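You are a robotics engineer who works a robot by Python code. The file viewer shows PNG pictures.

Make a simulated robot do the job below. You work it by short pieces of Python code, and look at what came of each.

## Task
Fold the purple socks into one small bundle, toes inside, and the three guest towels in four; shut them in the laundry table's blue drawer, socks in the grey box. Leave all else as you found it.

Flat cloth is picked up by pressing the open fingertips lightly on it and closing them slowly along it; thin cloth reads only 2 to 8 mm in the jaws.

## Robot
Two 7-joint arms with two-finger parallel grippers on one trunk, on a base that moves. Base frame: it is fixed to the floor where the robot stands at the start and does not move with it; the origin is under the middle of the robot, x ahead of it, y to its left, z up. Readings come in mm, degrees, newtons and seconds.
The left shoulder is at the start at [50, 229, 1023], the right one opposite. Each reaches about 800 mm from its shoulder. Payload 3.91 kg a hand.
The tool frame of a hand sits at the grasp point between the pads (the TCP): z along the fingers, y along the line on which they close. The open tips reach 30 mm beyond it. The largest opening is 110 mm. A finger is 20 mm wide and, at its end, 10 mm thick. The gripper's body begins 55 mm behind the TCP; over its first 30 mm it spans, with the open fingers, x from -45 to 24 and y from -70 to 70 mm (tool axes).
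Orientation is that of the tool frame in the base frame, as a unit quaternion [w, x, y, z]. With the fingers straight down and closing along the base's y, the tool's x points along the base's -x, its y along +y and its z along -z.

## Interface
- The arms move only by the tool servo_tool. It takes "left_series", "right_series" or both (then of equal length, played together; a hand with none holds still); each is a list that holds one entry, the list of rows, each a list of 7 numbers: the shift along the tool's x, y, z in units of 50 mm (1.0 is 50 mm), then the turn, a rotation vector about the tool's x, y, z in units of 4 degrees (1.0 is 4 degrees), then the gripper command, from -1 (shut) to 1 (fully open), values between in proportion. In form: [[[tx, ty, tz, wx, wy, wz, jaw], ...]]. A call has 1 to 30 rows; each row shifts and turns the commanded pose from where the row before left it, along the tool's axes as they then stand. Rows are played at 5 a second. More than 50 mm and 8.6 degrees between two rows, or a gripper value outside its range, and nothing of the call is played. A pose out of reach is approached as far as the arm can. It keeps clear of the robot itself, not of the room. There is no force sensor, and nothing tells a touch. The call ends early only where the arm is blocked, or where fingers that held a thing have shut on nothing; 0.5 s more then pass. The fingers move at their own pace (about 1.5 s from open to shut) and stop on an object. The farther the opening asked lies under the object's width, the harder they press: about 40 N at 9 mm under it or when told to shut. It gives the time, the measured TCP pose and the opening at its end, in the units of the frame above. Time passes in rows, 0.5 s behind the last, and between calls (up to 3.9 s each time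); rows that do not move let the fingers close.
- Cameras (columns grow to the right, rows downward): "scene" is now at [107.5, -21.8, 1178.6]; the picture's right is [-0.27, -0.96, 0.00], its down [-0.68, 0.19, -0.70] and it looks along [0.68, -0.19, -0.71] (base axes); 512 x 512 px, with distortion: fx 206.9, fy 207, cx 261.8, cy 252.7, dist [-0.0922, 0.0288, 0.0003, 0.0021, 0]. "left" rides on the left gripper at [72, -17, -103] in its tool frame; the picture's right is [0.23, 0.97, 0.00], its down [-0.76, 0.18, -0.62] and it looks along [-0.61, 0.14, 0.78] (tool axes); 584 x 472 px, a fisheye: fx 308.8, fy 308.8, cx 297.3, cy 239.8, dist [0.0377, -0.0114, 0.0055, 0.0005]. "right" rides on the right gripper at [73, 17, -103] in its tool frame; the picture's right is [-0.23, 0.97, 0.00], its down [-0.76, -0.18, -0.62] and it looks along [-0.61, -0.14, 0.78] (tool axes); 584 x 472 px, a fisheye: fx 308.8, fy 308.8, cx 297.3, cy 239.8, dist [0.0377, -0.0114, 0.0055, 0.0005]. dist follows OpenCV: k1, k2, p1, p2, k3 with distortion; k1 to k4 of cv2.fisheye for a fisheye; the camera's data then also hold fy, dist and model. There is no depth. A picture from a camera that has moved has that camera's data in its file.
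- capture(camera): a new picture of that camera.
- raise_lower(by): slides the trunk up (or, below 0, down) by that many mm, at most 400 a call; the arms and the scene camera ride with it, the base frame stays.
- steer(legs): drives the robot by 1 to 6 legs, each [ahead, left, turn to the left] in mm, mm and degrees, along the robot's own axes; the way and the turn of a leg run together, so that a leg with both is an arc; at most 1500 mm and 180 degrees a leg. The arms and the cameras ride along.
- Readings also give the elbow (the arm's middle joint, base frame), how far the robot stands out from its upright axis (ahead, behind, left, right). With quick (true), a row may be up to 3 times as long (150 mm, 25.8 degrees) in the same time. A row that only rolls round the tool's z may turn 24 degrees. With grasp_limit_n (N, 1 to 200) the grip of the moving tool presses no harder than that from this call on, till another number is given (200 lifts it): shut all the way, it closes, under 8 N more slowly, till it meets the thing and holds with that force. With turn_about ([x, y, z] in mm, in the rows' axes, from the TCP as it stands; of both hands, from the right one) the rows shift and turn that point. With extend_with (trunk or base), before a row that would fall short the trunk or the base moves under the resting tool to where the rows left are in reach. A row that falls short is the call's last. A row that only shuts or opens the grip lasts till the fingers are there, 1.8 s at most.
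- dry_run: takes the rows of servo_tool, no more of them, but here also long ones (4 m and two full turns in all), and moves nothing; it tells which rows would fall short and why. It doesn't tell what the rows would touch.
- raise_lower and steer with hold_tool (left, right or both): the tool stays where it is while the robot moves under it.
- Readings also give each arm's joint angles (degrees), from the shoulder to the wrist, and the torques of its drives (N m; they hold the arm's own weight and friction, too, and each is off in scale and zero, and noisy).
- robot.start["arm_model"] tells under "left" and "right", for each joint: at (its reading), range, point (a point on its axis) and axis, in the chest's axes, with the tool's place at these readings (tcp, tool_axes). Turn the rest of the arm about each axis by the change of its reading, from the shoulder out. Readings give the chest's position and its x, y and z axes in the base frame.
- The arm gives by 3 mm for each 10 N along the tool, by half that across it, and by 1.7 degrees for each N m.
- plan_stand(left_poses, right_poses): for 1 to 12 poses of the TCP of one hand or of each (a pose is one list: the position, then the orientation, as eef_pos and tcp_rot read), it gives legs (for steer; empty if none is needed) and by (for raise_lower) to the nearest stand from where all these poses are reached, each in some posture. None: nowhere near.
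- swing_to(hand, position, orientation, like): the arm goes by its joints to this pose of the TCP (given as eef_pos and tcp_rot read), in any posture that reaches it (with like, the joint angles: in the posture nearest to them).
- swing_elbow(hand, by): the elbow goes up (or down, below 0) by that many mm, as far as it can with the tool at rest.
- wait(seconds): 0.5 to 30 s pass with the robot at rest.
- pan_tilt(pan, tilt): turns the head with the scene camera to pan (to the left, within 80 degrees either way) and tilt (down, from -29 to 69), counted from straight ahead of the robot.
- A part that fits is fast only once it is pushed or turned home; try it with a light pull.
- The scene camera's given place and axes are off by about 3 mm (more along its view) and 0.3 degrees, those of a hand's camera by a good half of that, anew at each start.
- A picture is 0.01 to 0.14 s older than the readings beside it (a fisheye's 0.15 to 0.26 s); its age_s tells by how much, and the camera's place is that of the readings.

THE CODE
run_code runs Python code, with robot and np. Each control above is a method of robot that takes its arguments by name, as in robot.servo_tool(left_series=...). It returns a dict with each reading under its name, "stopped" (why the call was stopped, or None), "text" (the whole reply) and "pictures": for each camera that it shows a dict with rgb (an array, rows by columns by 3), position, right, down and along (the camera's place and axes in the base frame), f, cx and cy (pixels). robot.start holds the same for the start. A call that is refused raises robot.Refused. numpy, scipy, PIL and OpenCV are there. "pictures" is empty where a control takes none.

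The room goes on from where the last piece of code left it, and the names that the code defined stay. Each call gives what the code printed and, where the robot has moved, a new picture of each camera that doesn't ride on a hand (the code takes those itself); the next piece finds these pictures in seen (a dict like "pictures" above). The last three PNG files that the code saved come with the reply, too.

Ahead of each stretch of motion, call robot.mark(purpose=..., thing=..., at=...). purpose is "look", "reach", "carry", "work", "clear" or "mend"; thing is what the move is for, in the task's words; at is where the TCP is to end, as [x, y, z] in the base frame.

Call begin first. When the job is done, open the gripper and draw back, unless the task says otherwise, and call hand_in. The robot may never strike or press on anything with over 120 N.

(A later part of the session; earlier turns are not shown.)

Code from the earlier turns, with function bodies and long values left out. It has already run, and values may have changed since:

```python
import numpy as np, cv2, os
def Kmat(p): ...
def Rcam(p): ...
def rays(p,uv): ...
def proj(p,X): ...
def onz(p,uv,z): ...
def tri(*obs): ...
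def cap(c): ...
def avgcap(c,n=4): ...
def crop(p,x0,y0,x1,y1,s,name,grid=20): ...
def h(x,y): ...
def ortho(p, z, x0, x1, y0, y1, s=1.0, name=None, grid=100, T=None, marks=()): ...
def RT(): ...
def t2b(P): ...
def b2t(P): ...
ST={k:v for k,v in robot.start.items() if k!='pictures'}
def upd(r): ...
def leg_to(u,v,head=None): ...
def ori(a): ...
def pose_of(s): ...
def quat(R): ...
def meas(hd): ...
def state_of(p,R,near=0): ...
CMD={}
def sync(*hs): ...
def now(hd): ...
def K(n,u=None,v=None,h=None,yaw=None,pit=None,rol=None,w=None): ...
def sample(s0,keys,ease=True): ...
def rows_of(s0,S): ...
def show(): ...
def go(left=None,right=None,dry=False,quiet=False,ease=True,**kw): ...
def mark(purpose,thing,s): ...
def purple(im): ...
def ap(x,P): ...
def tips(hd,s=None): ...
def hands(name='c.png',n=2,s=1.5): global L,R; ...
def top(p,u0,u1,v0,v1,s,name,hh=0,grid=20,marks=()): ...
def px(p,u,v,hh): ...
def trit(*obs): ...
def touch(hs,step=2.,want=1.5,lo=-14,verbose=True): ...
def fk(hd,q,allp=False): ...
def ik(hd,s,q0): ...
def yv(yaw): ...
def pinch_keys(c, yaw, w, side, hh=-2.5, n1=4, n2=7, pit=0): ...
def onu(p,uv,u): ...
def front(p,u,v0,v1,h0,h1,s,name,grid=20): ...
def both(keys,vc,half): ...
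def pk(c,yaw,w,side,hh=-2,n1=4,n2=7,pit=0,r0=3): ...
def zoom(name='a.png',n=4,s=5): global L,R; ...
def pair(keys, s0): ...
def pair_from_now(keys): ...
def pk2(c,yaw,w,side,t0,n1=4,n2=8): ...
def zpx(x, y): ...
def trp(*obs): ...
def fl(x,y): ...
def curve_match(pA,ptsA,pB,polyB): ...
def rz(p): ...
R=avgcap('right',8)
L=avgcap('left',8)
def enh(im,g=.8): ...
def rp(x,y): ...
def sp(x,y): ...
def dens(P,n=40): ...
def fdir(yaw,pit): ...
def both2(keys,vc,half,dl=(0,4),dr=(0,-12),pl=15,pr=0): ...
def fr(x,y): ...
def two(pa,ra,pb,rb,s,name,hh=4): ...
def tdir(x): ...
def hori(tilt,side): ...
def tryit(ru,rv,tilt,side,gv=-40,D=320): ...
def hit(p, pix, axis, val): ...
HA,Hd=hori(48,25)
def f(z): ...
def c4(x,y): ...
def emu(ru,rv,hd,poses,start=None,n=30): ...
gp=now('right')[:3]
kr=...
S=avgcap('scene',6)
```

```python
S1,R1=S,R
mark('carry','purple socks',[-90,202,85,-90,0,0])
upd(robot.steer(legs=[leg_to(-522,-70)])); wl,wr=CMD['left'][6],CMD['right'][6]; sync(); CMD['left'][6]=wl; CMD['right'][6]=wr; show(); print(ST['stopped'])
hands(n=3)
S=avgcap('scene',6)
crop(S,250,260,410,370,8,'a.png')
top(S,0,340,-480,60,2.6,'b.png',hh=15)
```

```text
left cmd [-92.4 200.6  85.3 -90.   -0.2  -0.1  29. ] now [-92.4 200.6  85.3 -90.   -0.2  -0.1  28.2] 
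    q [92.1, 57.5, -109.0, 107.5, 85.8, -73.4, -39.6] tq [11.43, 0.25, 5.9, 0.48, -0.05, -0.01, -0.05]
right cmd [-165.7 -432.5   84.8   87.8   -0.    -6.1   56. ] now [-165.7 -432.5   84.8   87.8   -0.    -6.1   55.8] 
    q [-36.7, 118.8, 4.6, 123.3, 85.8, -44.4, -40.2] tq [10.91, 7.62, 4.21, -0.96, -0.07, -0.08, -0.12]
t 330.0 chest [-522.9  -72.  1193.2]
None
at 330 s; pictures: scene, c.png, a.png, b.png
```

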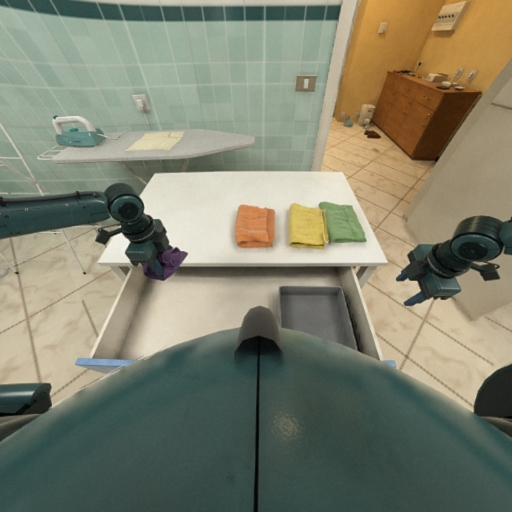

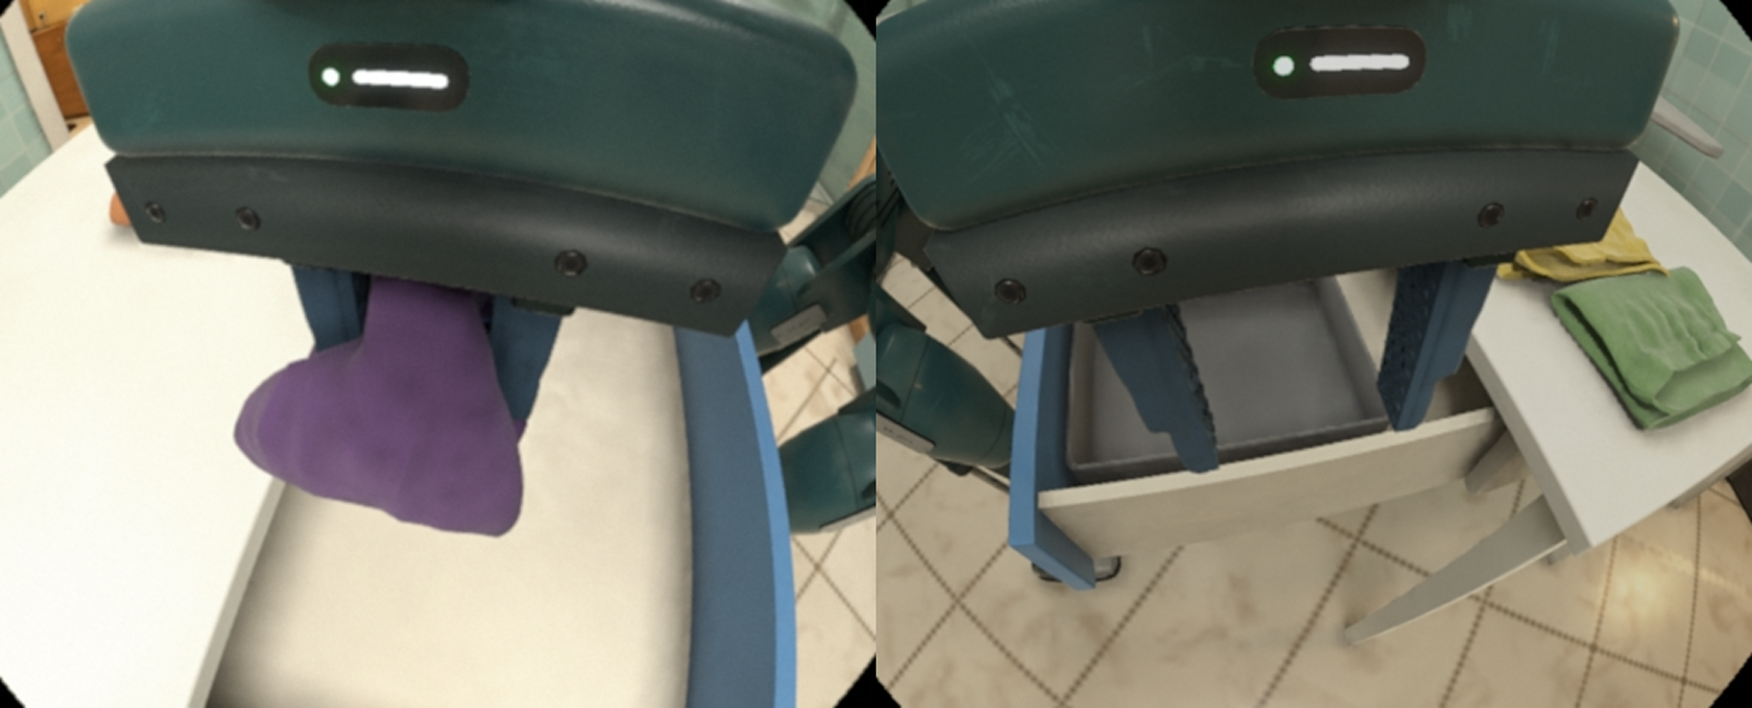

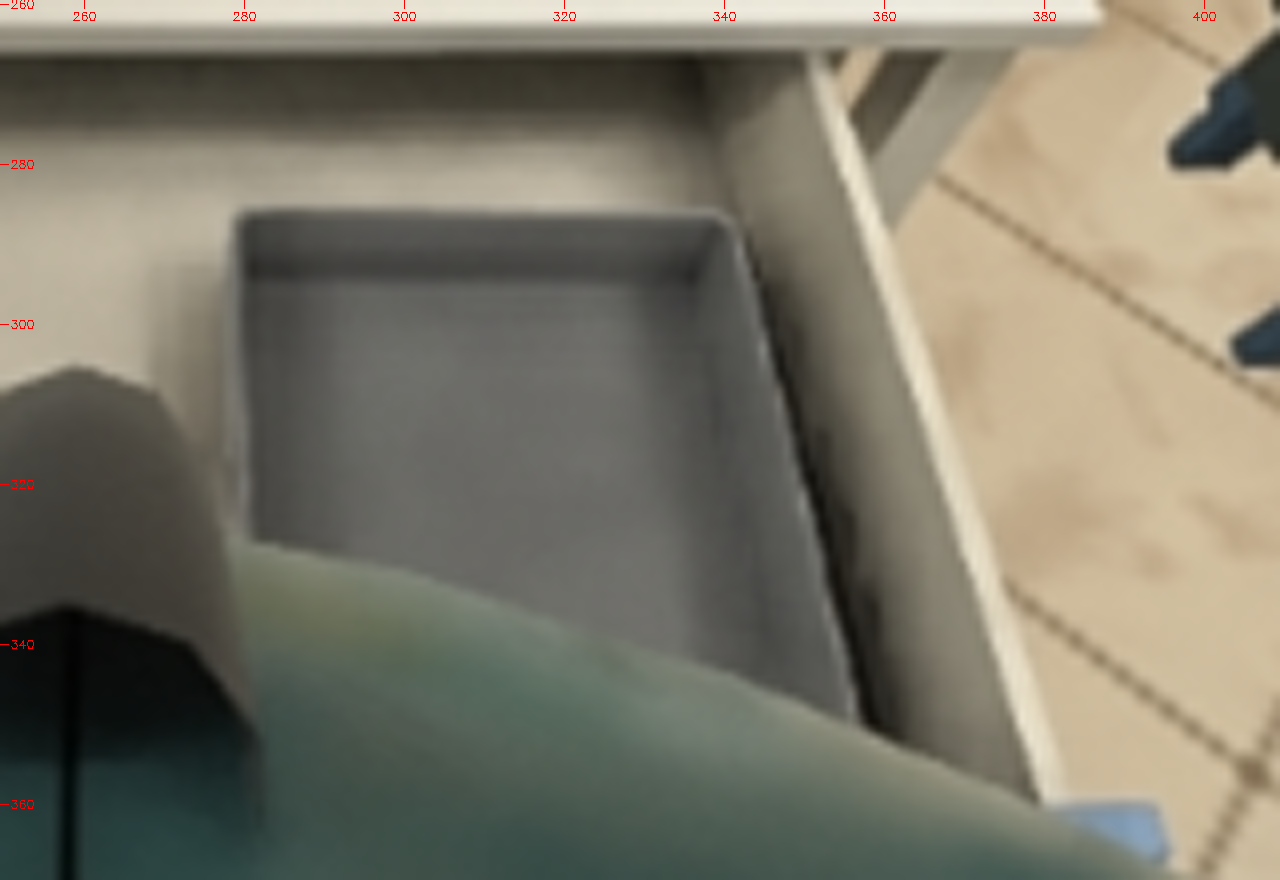

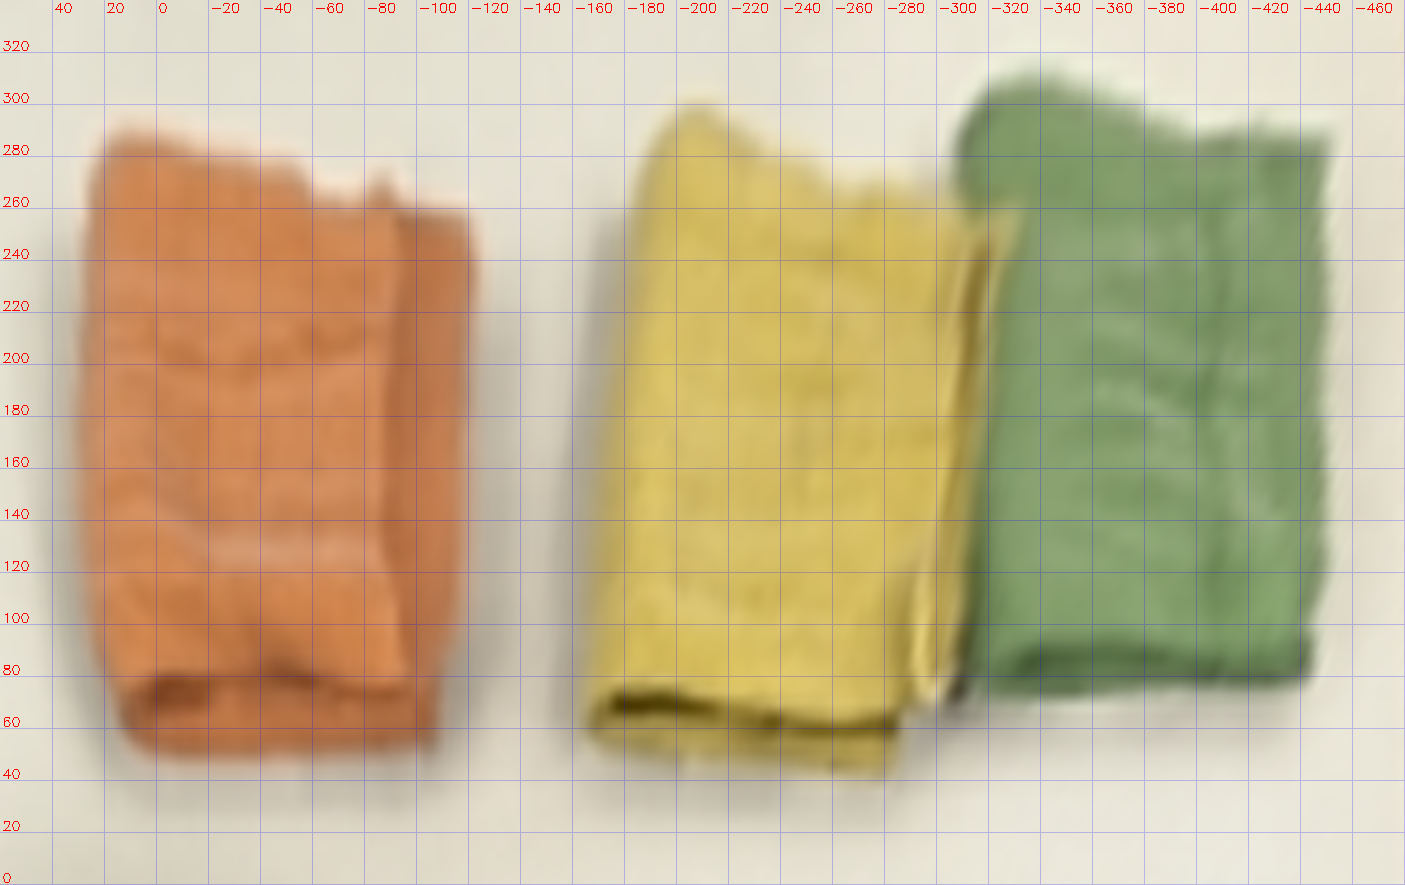

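```python
def c8a(x,y): return (325+(x+.5)/8-.5,260+(y+.5)/8-.5)
def c8b(x,y): return (250+(x+.5)/8-.5,260+(y+.5)/8-.5)
print('rim BL',trp((S1,c8a(190,143)),(S,c8b(240,215))))
print('floor BR',trp((S1,c8a(588,208)),(S,c8b(697,277))))
for hh in (-120,-130,-140):
    print(hh,'box floor back line',hit(S,c8b(480,278),2,hh),hit(S1,c8a(400,205),2,hh),hit(R1,fr(1470,560),2,hh),'outer BL',hit(S1,c8a(147,208),2,hh))
for hh in (-70,-77,-84):
    print(hh,'rim back',hit(S,c8b(480,215),2,hh),hit(S1,c8a(400,143),2,hh),hit(R1,fr(1507,565),2,hh),hit(R,fr(1362,350),2,hh))
print('floor line at the front wall L',[hit(L,fl(*q),0,-305) for q in ((682,400),(692,550),(687,690))])
print('front top inner edge L',[hit(L,fl(*q),2,-26) for q in ((755,400),(775,550),(777,690))])
print('front right bottom corner',hit(R,fr(1095,585),1,-420),hit(R,fr(1075,588),1,-420),hit(R,fr(1035,543),1,-420))
```

```text
rim BL (array([ -52.8, -132.7,  -71.7]), array([0.3, 0.3]))
floor BR (array([ -58.9, -342.6, -120.6]), array([1.3, 1.3]))
-120 box floor back line [ -57.1 -243.5 -120. ] [ -57.6 -249.4 -120. ] [ -58.1 -222.3 -120. ] outer BL [ -57.5 -126.8 -120. ]
-130 box floor back line [ -51.6 -246.1 -130. ] [ -51.7 -255.8 -130. ] [ -52.8 -221.3 -130. ] outer BL [ -51.5 -131.4 -130. ]
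-140 box floor back line [ -46.2 -248.7 -140. ] [ -45.7 -262.3 -140. ] [ -47.5 -220.3 -140. ] outer BL [ -45.6 -136.  -140. ]
-70 rim back [ -54.1 -234.9  -70. ] [ -55.4 -228.5  -70. ] [ -59.9 -239.9  -70. ] [ -61.9 -290.9  -70. ]
-77 rim back [ -49.9 -236.8  -77. ] [ -50.9 -233.1  -77. ] [ -55.6 -239.5  -77. ] [ -58.5 -285.7  -77. ]
-84 rim back [ -45.8 -238.7  -84. ] [ -46.3 -237.7  -84. ] [ -51.3 -239.2  -84. ] [ -55.1 -280.5  -84. ]
floor line at the front wall L [array([-305. ,    5.6, -139.8]), array([-305. ,  158. , -136.2]), array([-305. ,  272.4, -134.2])]
front top inner edge L [array([-305.7,   79.1,  -26. ]), array([-305.1,  189.9,  -26. ]), array([-304.9,  274.3,  -26. ])]
front right bottom corner [-301.6 -420.  -137.4] [-318.6 -420.  -140.1] [-302.  -420.   -24.9]
at 330 s; pictures: none, as the robot has not moved
```

```python
kl=[K(10,-158,-180,5,-90,0,0),K(3,-165,-214,-50),K(4,-165,-216,-116)]
r=go(left=kl,dry=True)
if 'every row' in r['text']:
    mark('carry','purple socks into the grey box',[-165,-216,-116,-90,0,0])
    go(left=kl)
    hands(n=2)
    S=avgcap('scene',3)
    crop(S,250,260,410,370,8,'a.png')
```

```text
left rows 17 max step 49.4 mm 0.0 deg
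every row is in reach
left cmd [-165. -216. -116.  -90.    0.    0.   29.] now [-165.7 -214.8 -115.2  -90.1   -0.2   -0.    28.2] 
    q [61.0, -18.2, -114.2, 53.5, 74.4, -63.3, -8.7] tq [11.89, -3.37, 3.99, 1.54, -0.1, 0.09, -0.03]
right cmd [-165.7 -432.5   84.8   87.8   -0.    -6.1   56. ] now [-166.  -431.5   85.    87.8   -0.    -6.1   55.8] 
    q [-36.4, 118.8, 4.5, 123.4, 85.9, -44.5, -40.3] tq [10.74, 7.62, 4.35, -1.07, -0.11, -0.08, -0.11]
t 333.8 chest [-523.   -70.7 1192.1]
at 334 s; pictures: scene, c.png, a.png
```

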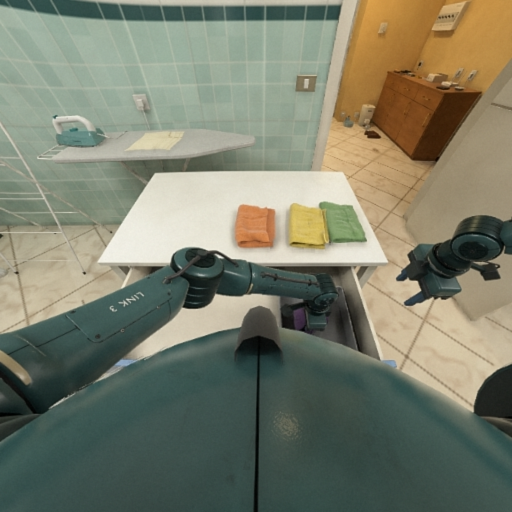

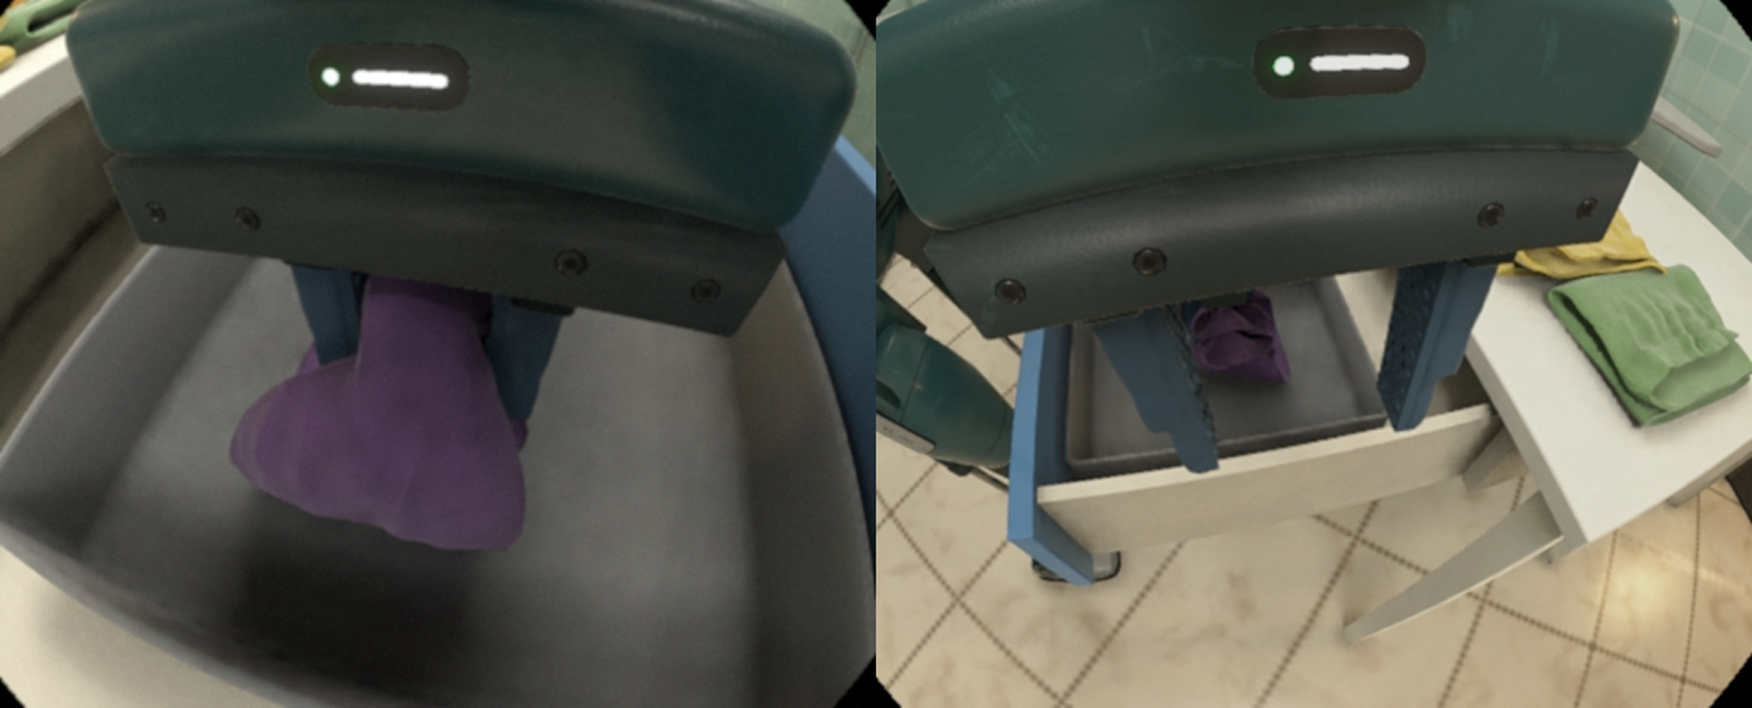

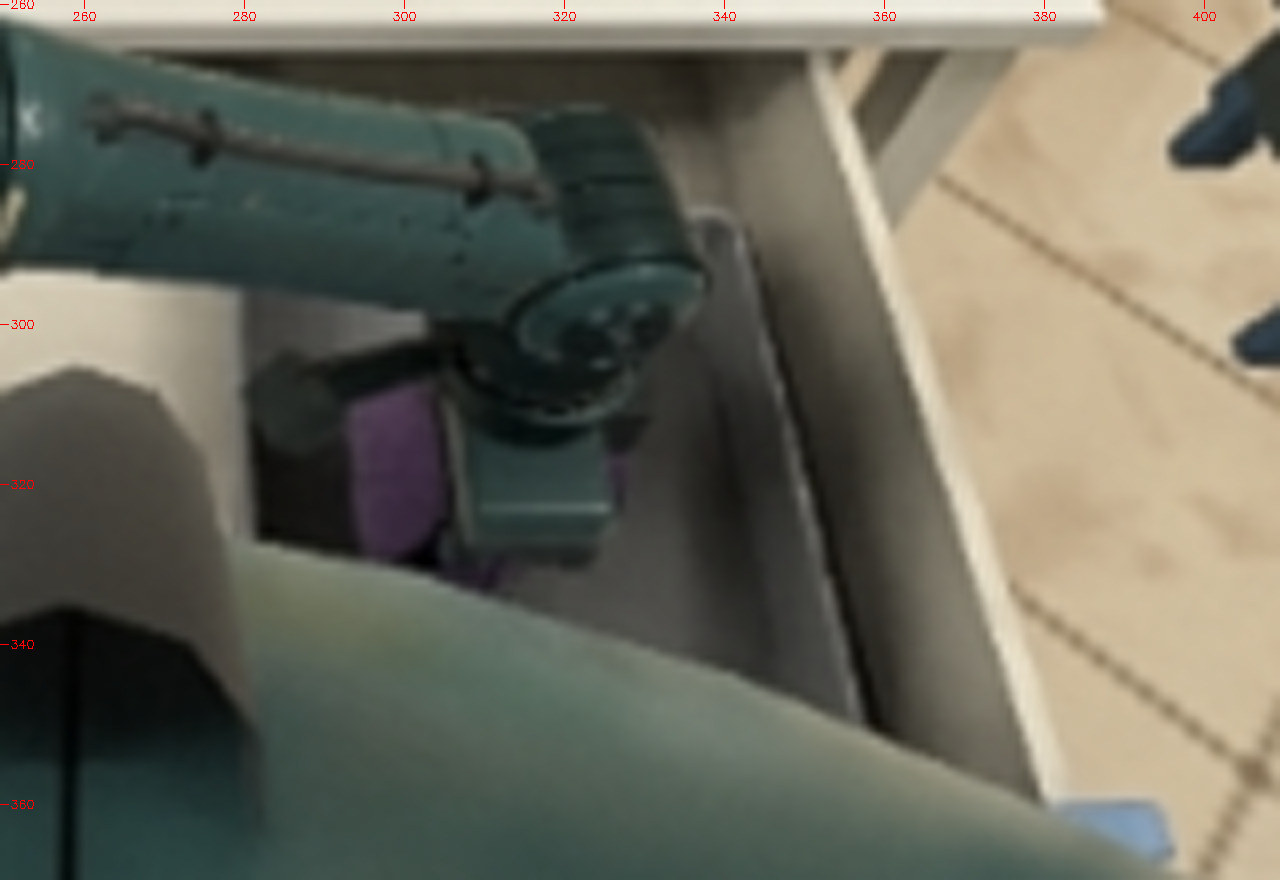

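```python
mark('clear','purple socks',[-150,-205,-15,-90,0,0])
go(left=[K(3,h=-119,w=55),K(5,w=108),K(6,-158,-210,-20)],grasp_limit_n=200)
hands(n=4)
S=avgcap('scene',3)
crop(S,250,260,410,370,8,'a.png')
top(L,-300,-40,-360,-120,4,'b.png',hh=-105)
```

```text
left cmd [-158. -210.  -20.  -90.    0.    0.  108.] now [-158.5 -209.   -19.1  -90.    -0.     0.2  108.2] 
    q [73.0, -12.4, -108.1, 70.8, 78.3, -71.5, -2.2] tq [11.69, -2.36, 4.89, 0.73, -0.03, -0.03, -0.1]
right cmd [-165.7 -432.5   84.8   87.8   -0.    -6.1   56. ] now [-165.9 -431.5   85.    87.8   -0.1   -6.1   55.8] 
    q [-36.7, 118.8, 4.6, 123.3, 85.8, -44.4, -40.2] tq [10.88, 7.63, 4.28, -0.92, -0.13, -0.07, -0.09]
t 343.4 chest [-523.   -70.5 1193.1]
at 343 s; pictures: scene, c.png, a.png, b.png
```

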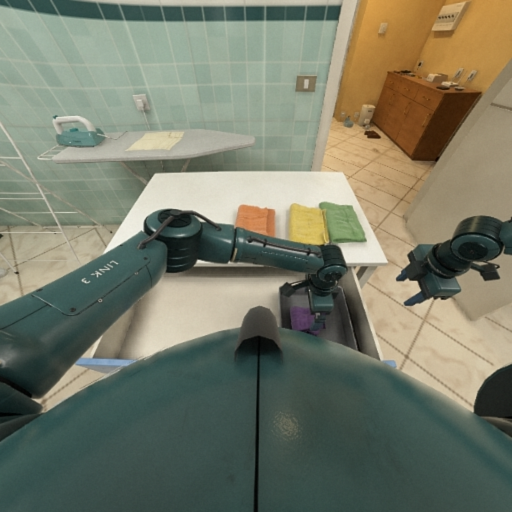

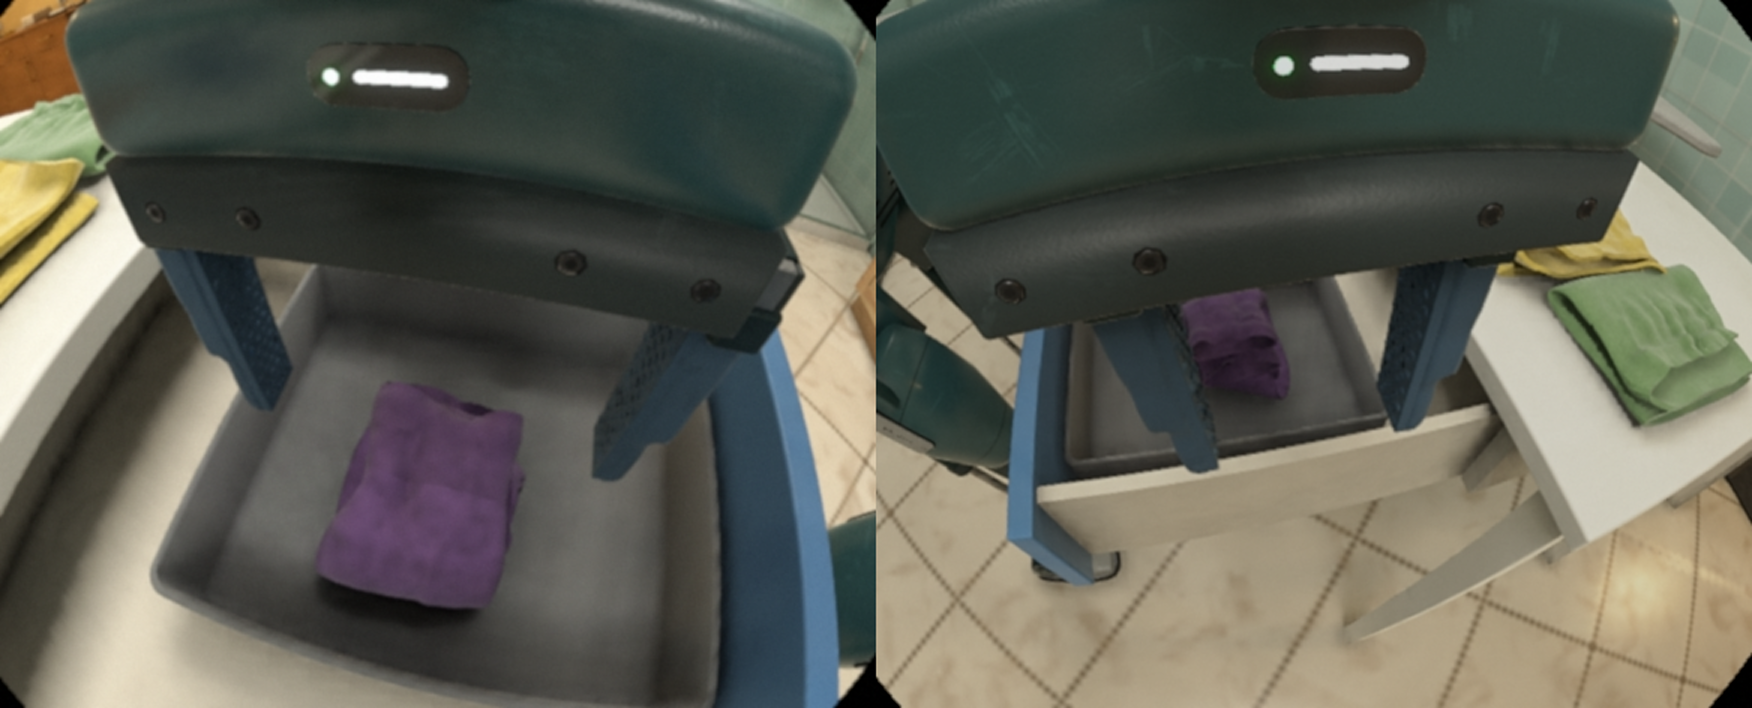

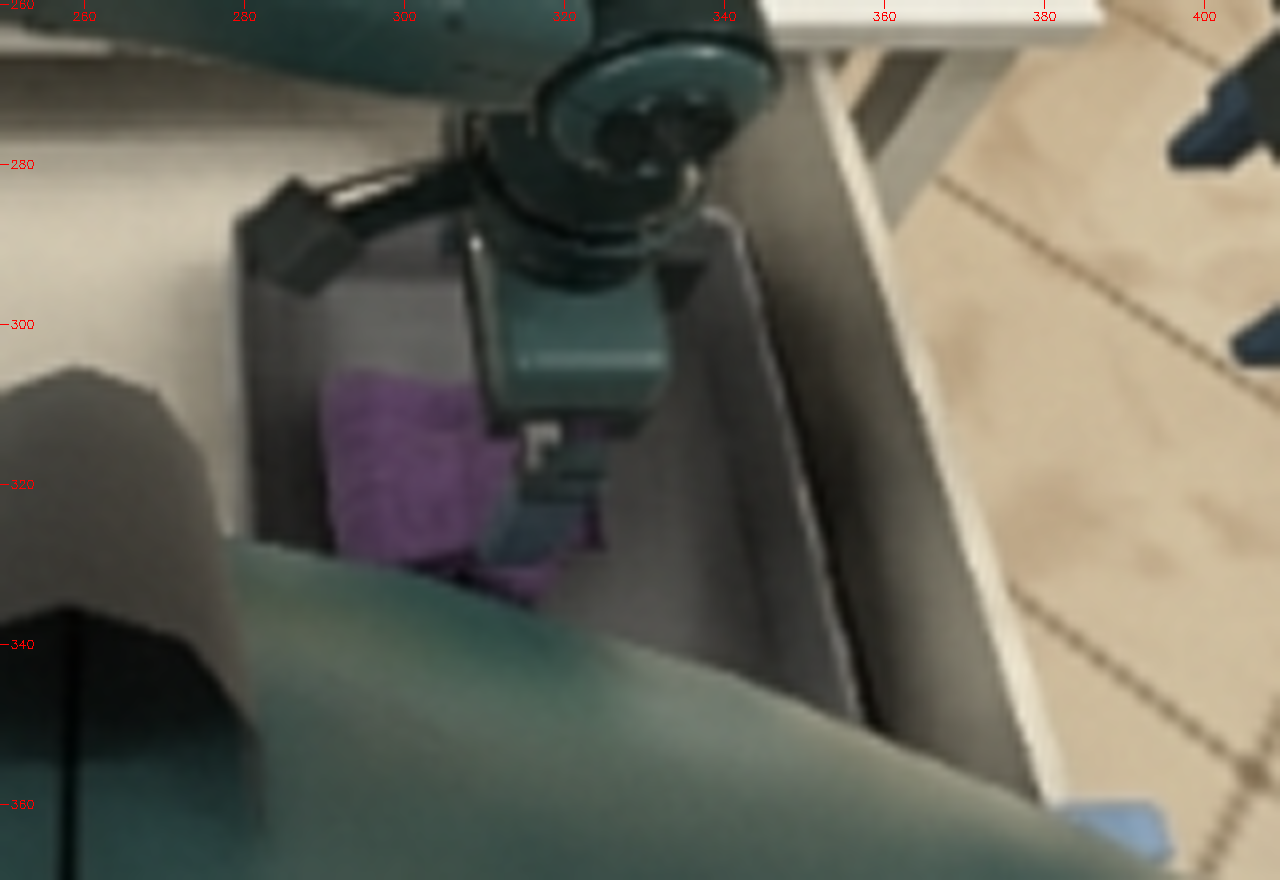

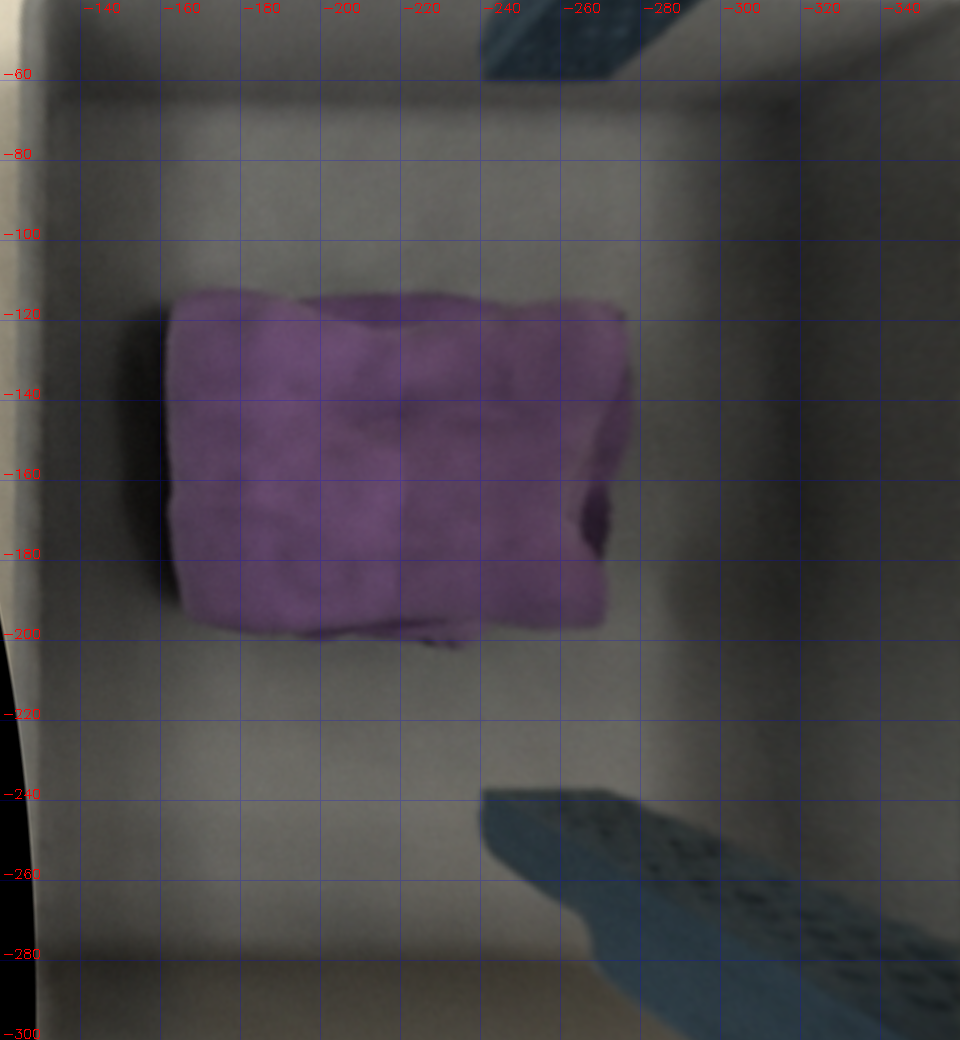

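```python
kl=[K(4,-115,-175,45,-90,0,3,90),K(7,72,-55,58,-90,0,9,68)]
r=go(left=kl+[K(3,76,-55,6,-90,0,10,68),K(5,105,-55,6,-90,0,22,0)],dry=True)
if 'every row' in r['text']:
    mark('reach','orange towel',[76,-55,6,-90,0,10])
    go(left=kl)
    hands(n=4)
    S=avgcap('scene',3)
    top(L,0,200,-160,60,4.5,'b.png',hh=8)
    zoom('a.png')
```

```text
left rows 19 max step 41.9 mm 3.2 deg
every row is in reach
left cmd [ 72. -55.  58. -90.   0.   9.  68.] now [ 71.8 -54.6  58.5 -90.2   0.    9.1  68.2] 
    q [81.8, 3.1, -100.5, 52.3, 82.9, -70.5, -38.2] tq [16.62, 0.16, 4.4, -0.12, -0.2, 0.07, -0.07]
right cmd [-165.7 -432.5   84.8   87.8   -0.    -6.1   56. ] now [-165.9 -431.5   85.    87.8   -0.    -6.1   55.8] 
    q [-37.0, 118.9, 4.7, 123.3, 85.6, -44.2, -40.0] tq [10.82, 7.87, 4.2, -0.9, -0.12, -0.09, -0.1]
t 346.5 chest [-523.1  -70.8 1194.2]
at 347 s; pictures: scene, c.png, b.png, a.png
```

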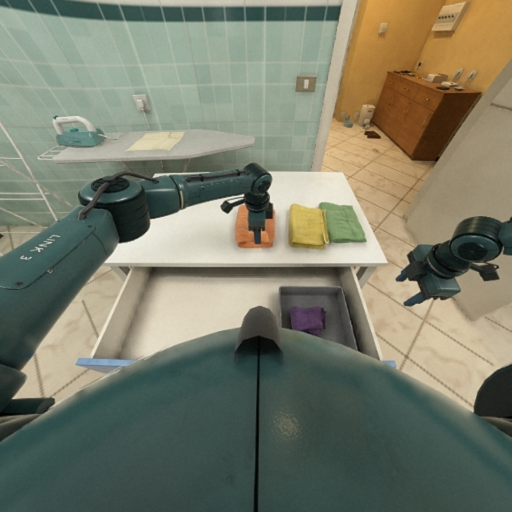

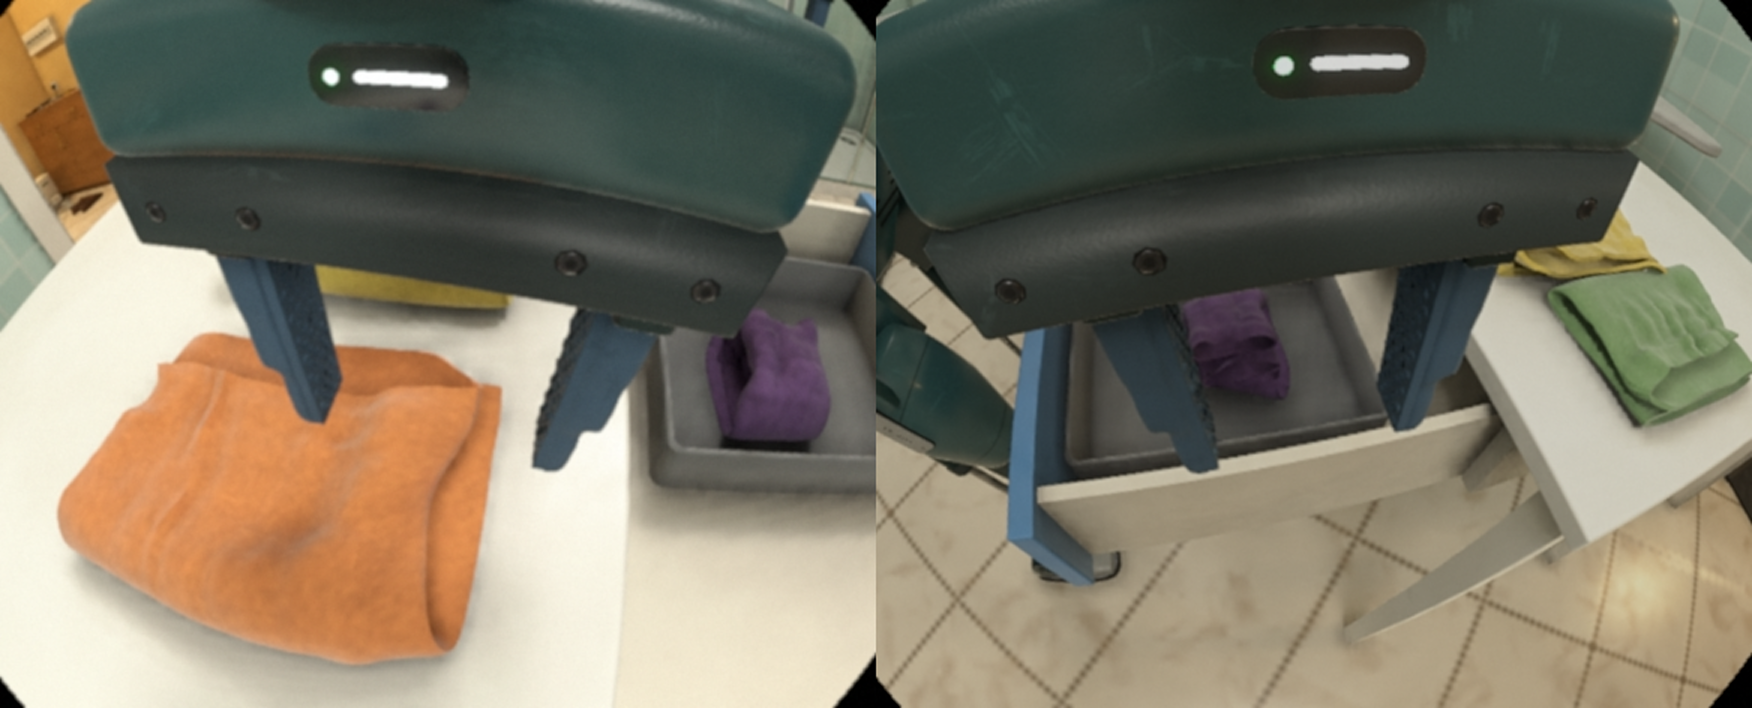

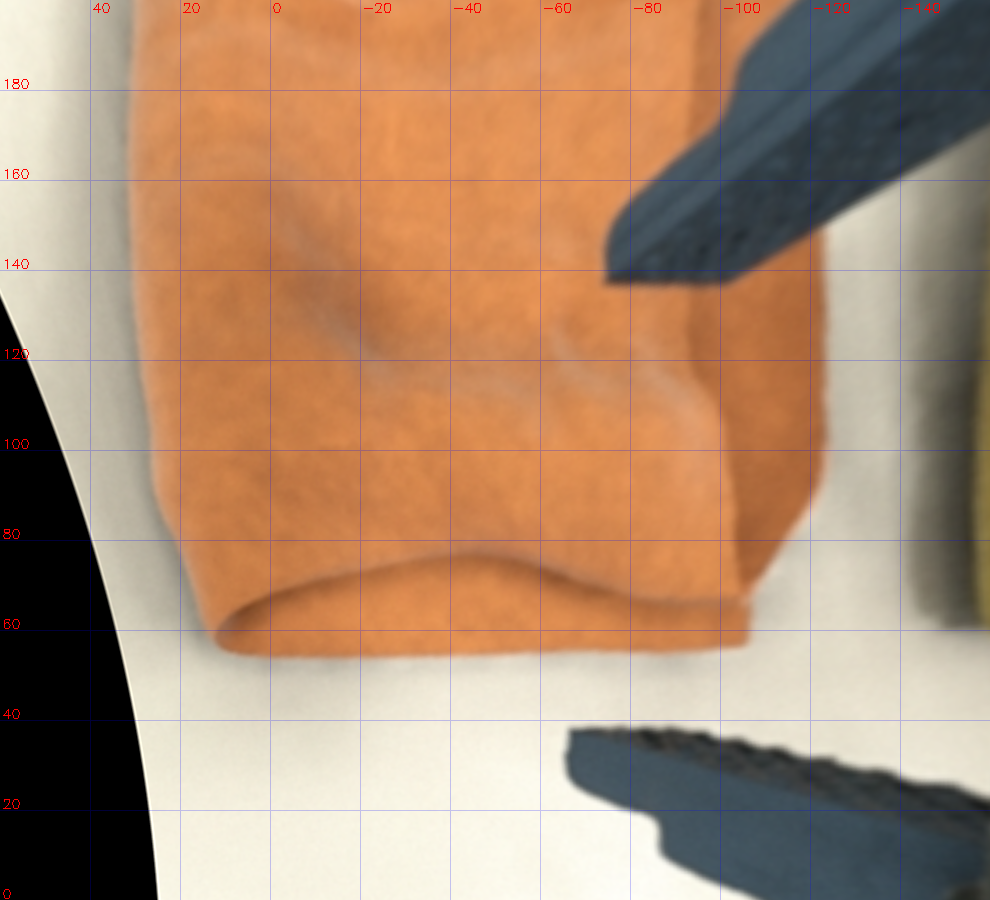

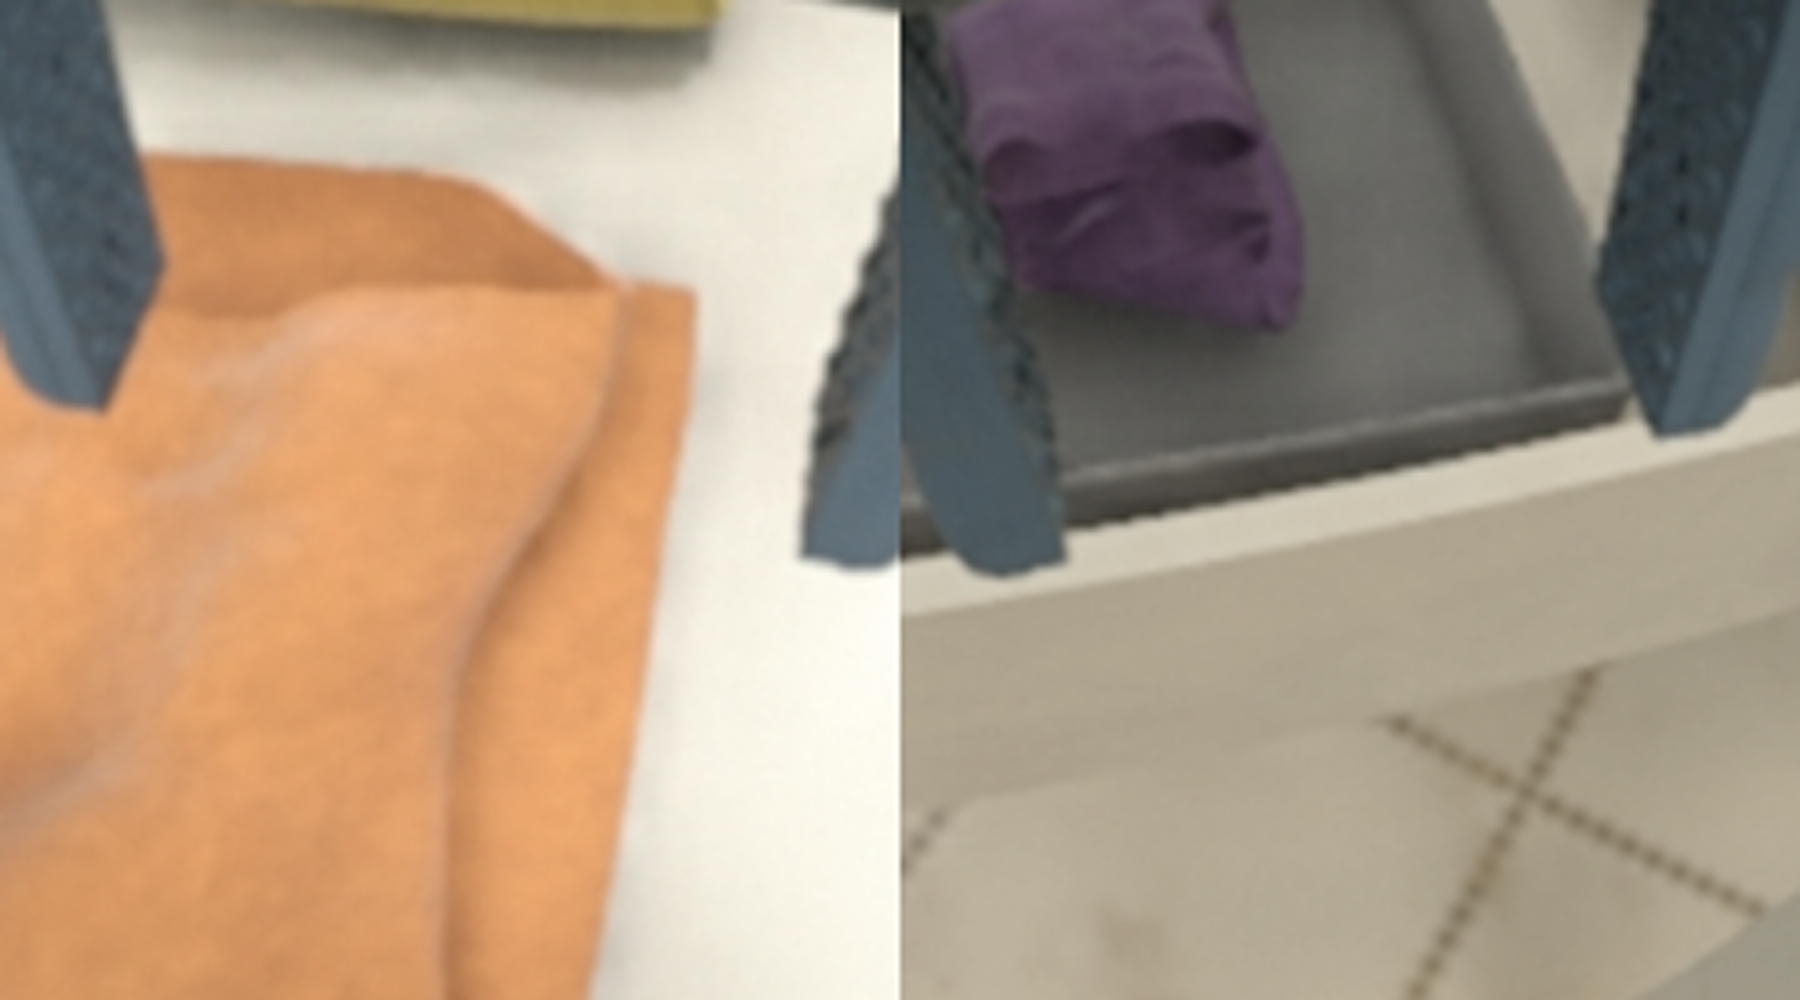

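```python
def pk4(inner,yaw,w,side,t0,n1=4,n2=8,wf=13):
    # inner: place of the inner pad; t0: told height of the table
    inner=np.array(inner,float); d=side*yv(yaw)
    def st(ww,r):
        we=max(ww,wf); c=inner-d*we/2*np.cos(np.radians(r))
        return [c[0],c[1],t0-2+we/2*np.sin(np.radians(r)),yaw,0,side*r,ww]
    ks=[K(n1,*st(w,12))]
    for i in range(1,n2+1):
        ww=w*(1-i/n2); f=min(1,(w-ww)/(w-wf)); s_=st(ww,12+10*f); s_[2]+=1.0*f
        ks.append(K(1,*s_))
    return ks+[K(2)]
kl=pk4((111,-57),-90,66,+1,2.5)
print(sample(CMD['left'],kl).round(1))
r=go(left=kl,dry=True)
if 'every row' in r['text']:
    mark('reach','orange towel',[105,-57,4,-90,0,22])
    go(left=kl)
    hands(n=3)
    zoom('a.png')
```

```text
[[ 73.  -55.5  46.5 -90.    0.    9.5  67.5]
 [ 74.5 -56.1  29.5 -90.    0.   10.1  67. ]
 [ 76.4 -56.7  14.1 -90.    0.   11.   66.5]
 [ 78.7 -57.    7.4 -90.    0.   12.   66. ]
 [ 82.9 -57.    7.4 -90.    0.   13.6  57.8]
 [ 87.1 -57.    7.3 -90.    0.   15.1  49.5]
 [ 91.2 -57.    6.9 -90.    0.   16.7  41.2]
 [ 95.3 -57.    6.3 -90.    0.   18.2  33. ]
 [ 99.4 -57.    5.5 -90.    0.   19.8  24.8]
 [103.3 -57.    4.4 -90.    0.   21.3  16.5]
 [105.  -57.    3.9 -90.    0.   22.    8.2]
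 [105.  -57.    3.9 -90.    0.   22.    0. ]
 [105.  -57.    3.9 -90.    0.   22.    0. ]
 [105.  -57.    3.9 -90.    0.   22.    0. ]]
left rows 14 max step 17.1 mm 1.6 deg
every row is in reach
left cmd [105.  -57.    3.9 -90.    0.   22.    0. ] now [105.  -57.1   7.2 -90.2  -0.2  22.    9.3] 
    q [77.5, 0.9, -107.4, 49.5, 71.4, -55.9, -30.5] tq [14.51, -0.25, 2.99, -0.47, -0.32, 0.34, -0.12]
right cmd [-165.7 -432.5   84.8   87.8   -0.    -6.1   56. ] now [-166.3 -431.4   85.1   87.8   -0.    -6.1   55.8] 
    q [-36.6, 118.8, 4.6, 123.4, 85.8, -44.4, -40.2] tq [11.35, 8.02, 4.19, -1.08, -0.11, -0.1, -0.11]
t 349.7 chest [-523.8  -70.5 1192.7]
at 350 s; pictures: scene, c.png, a.png
```

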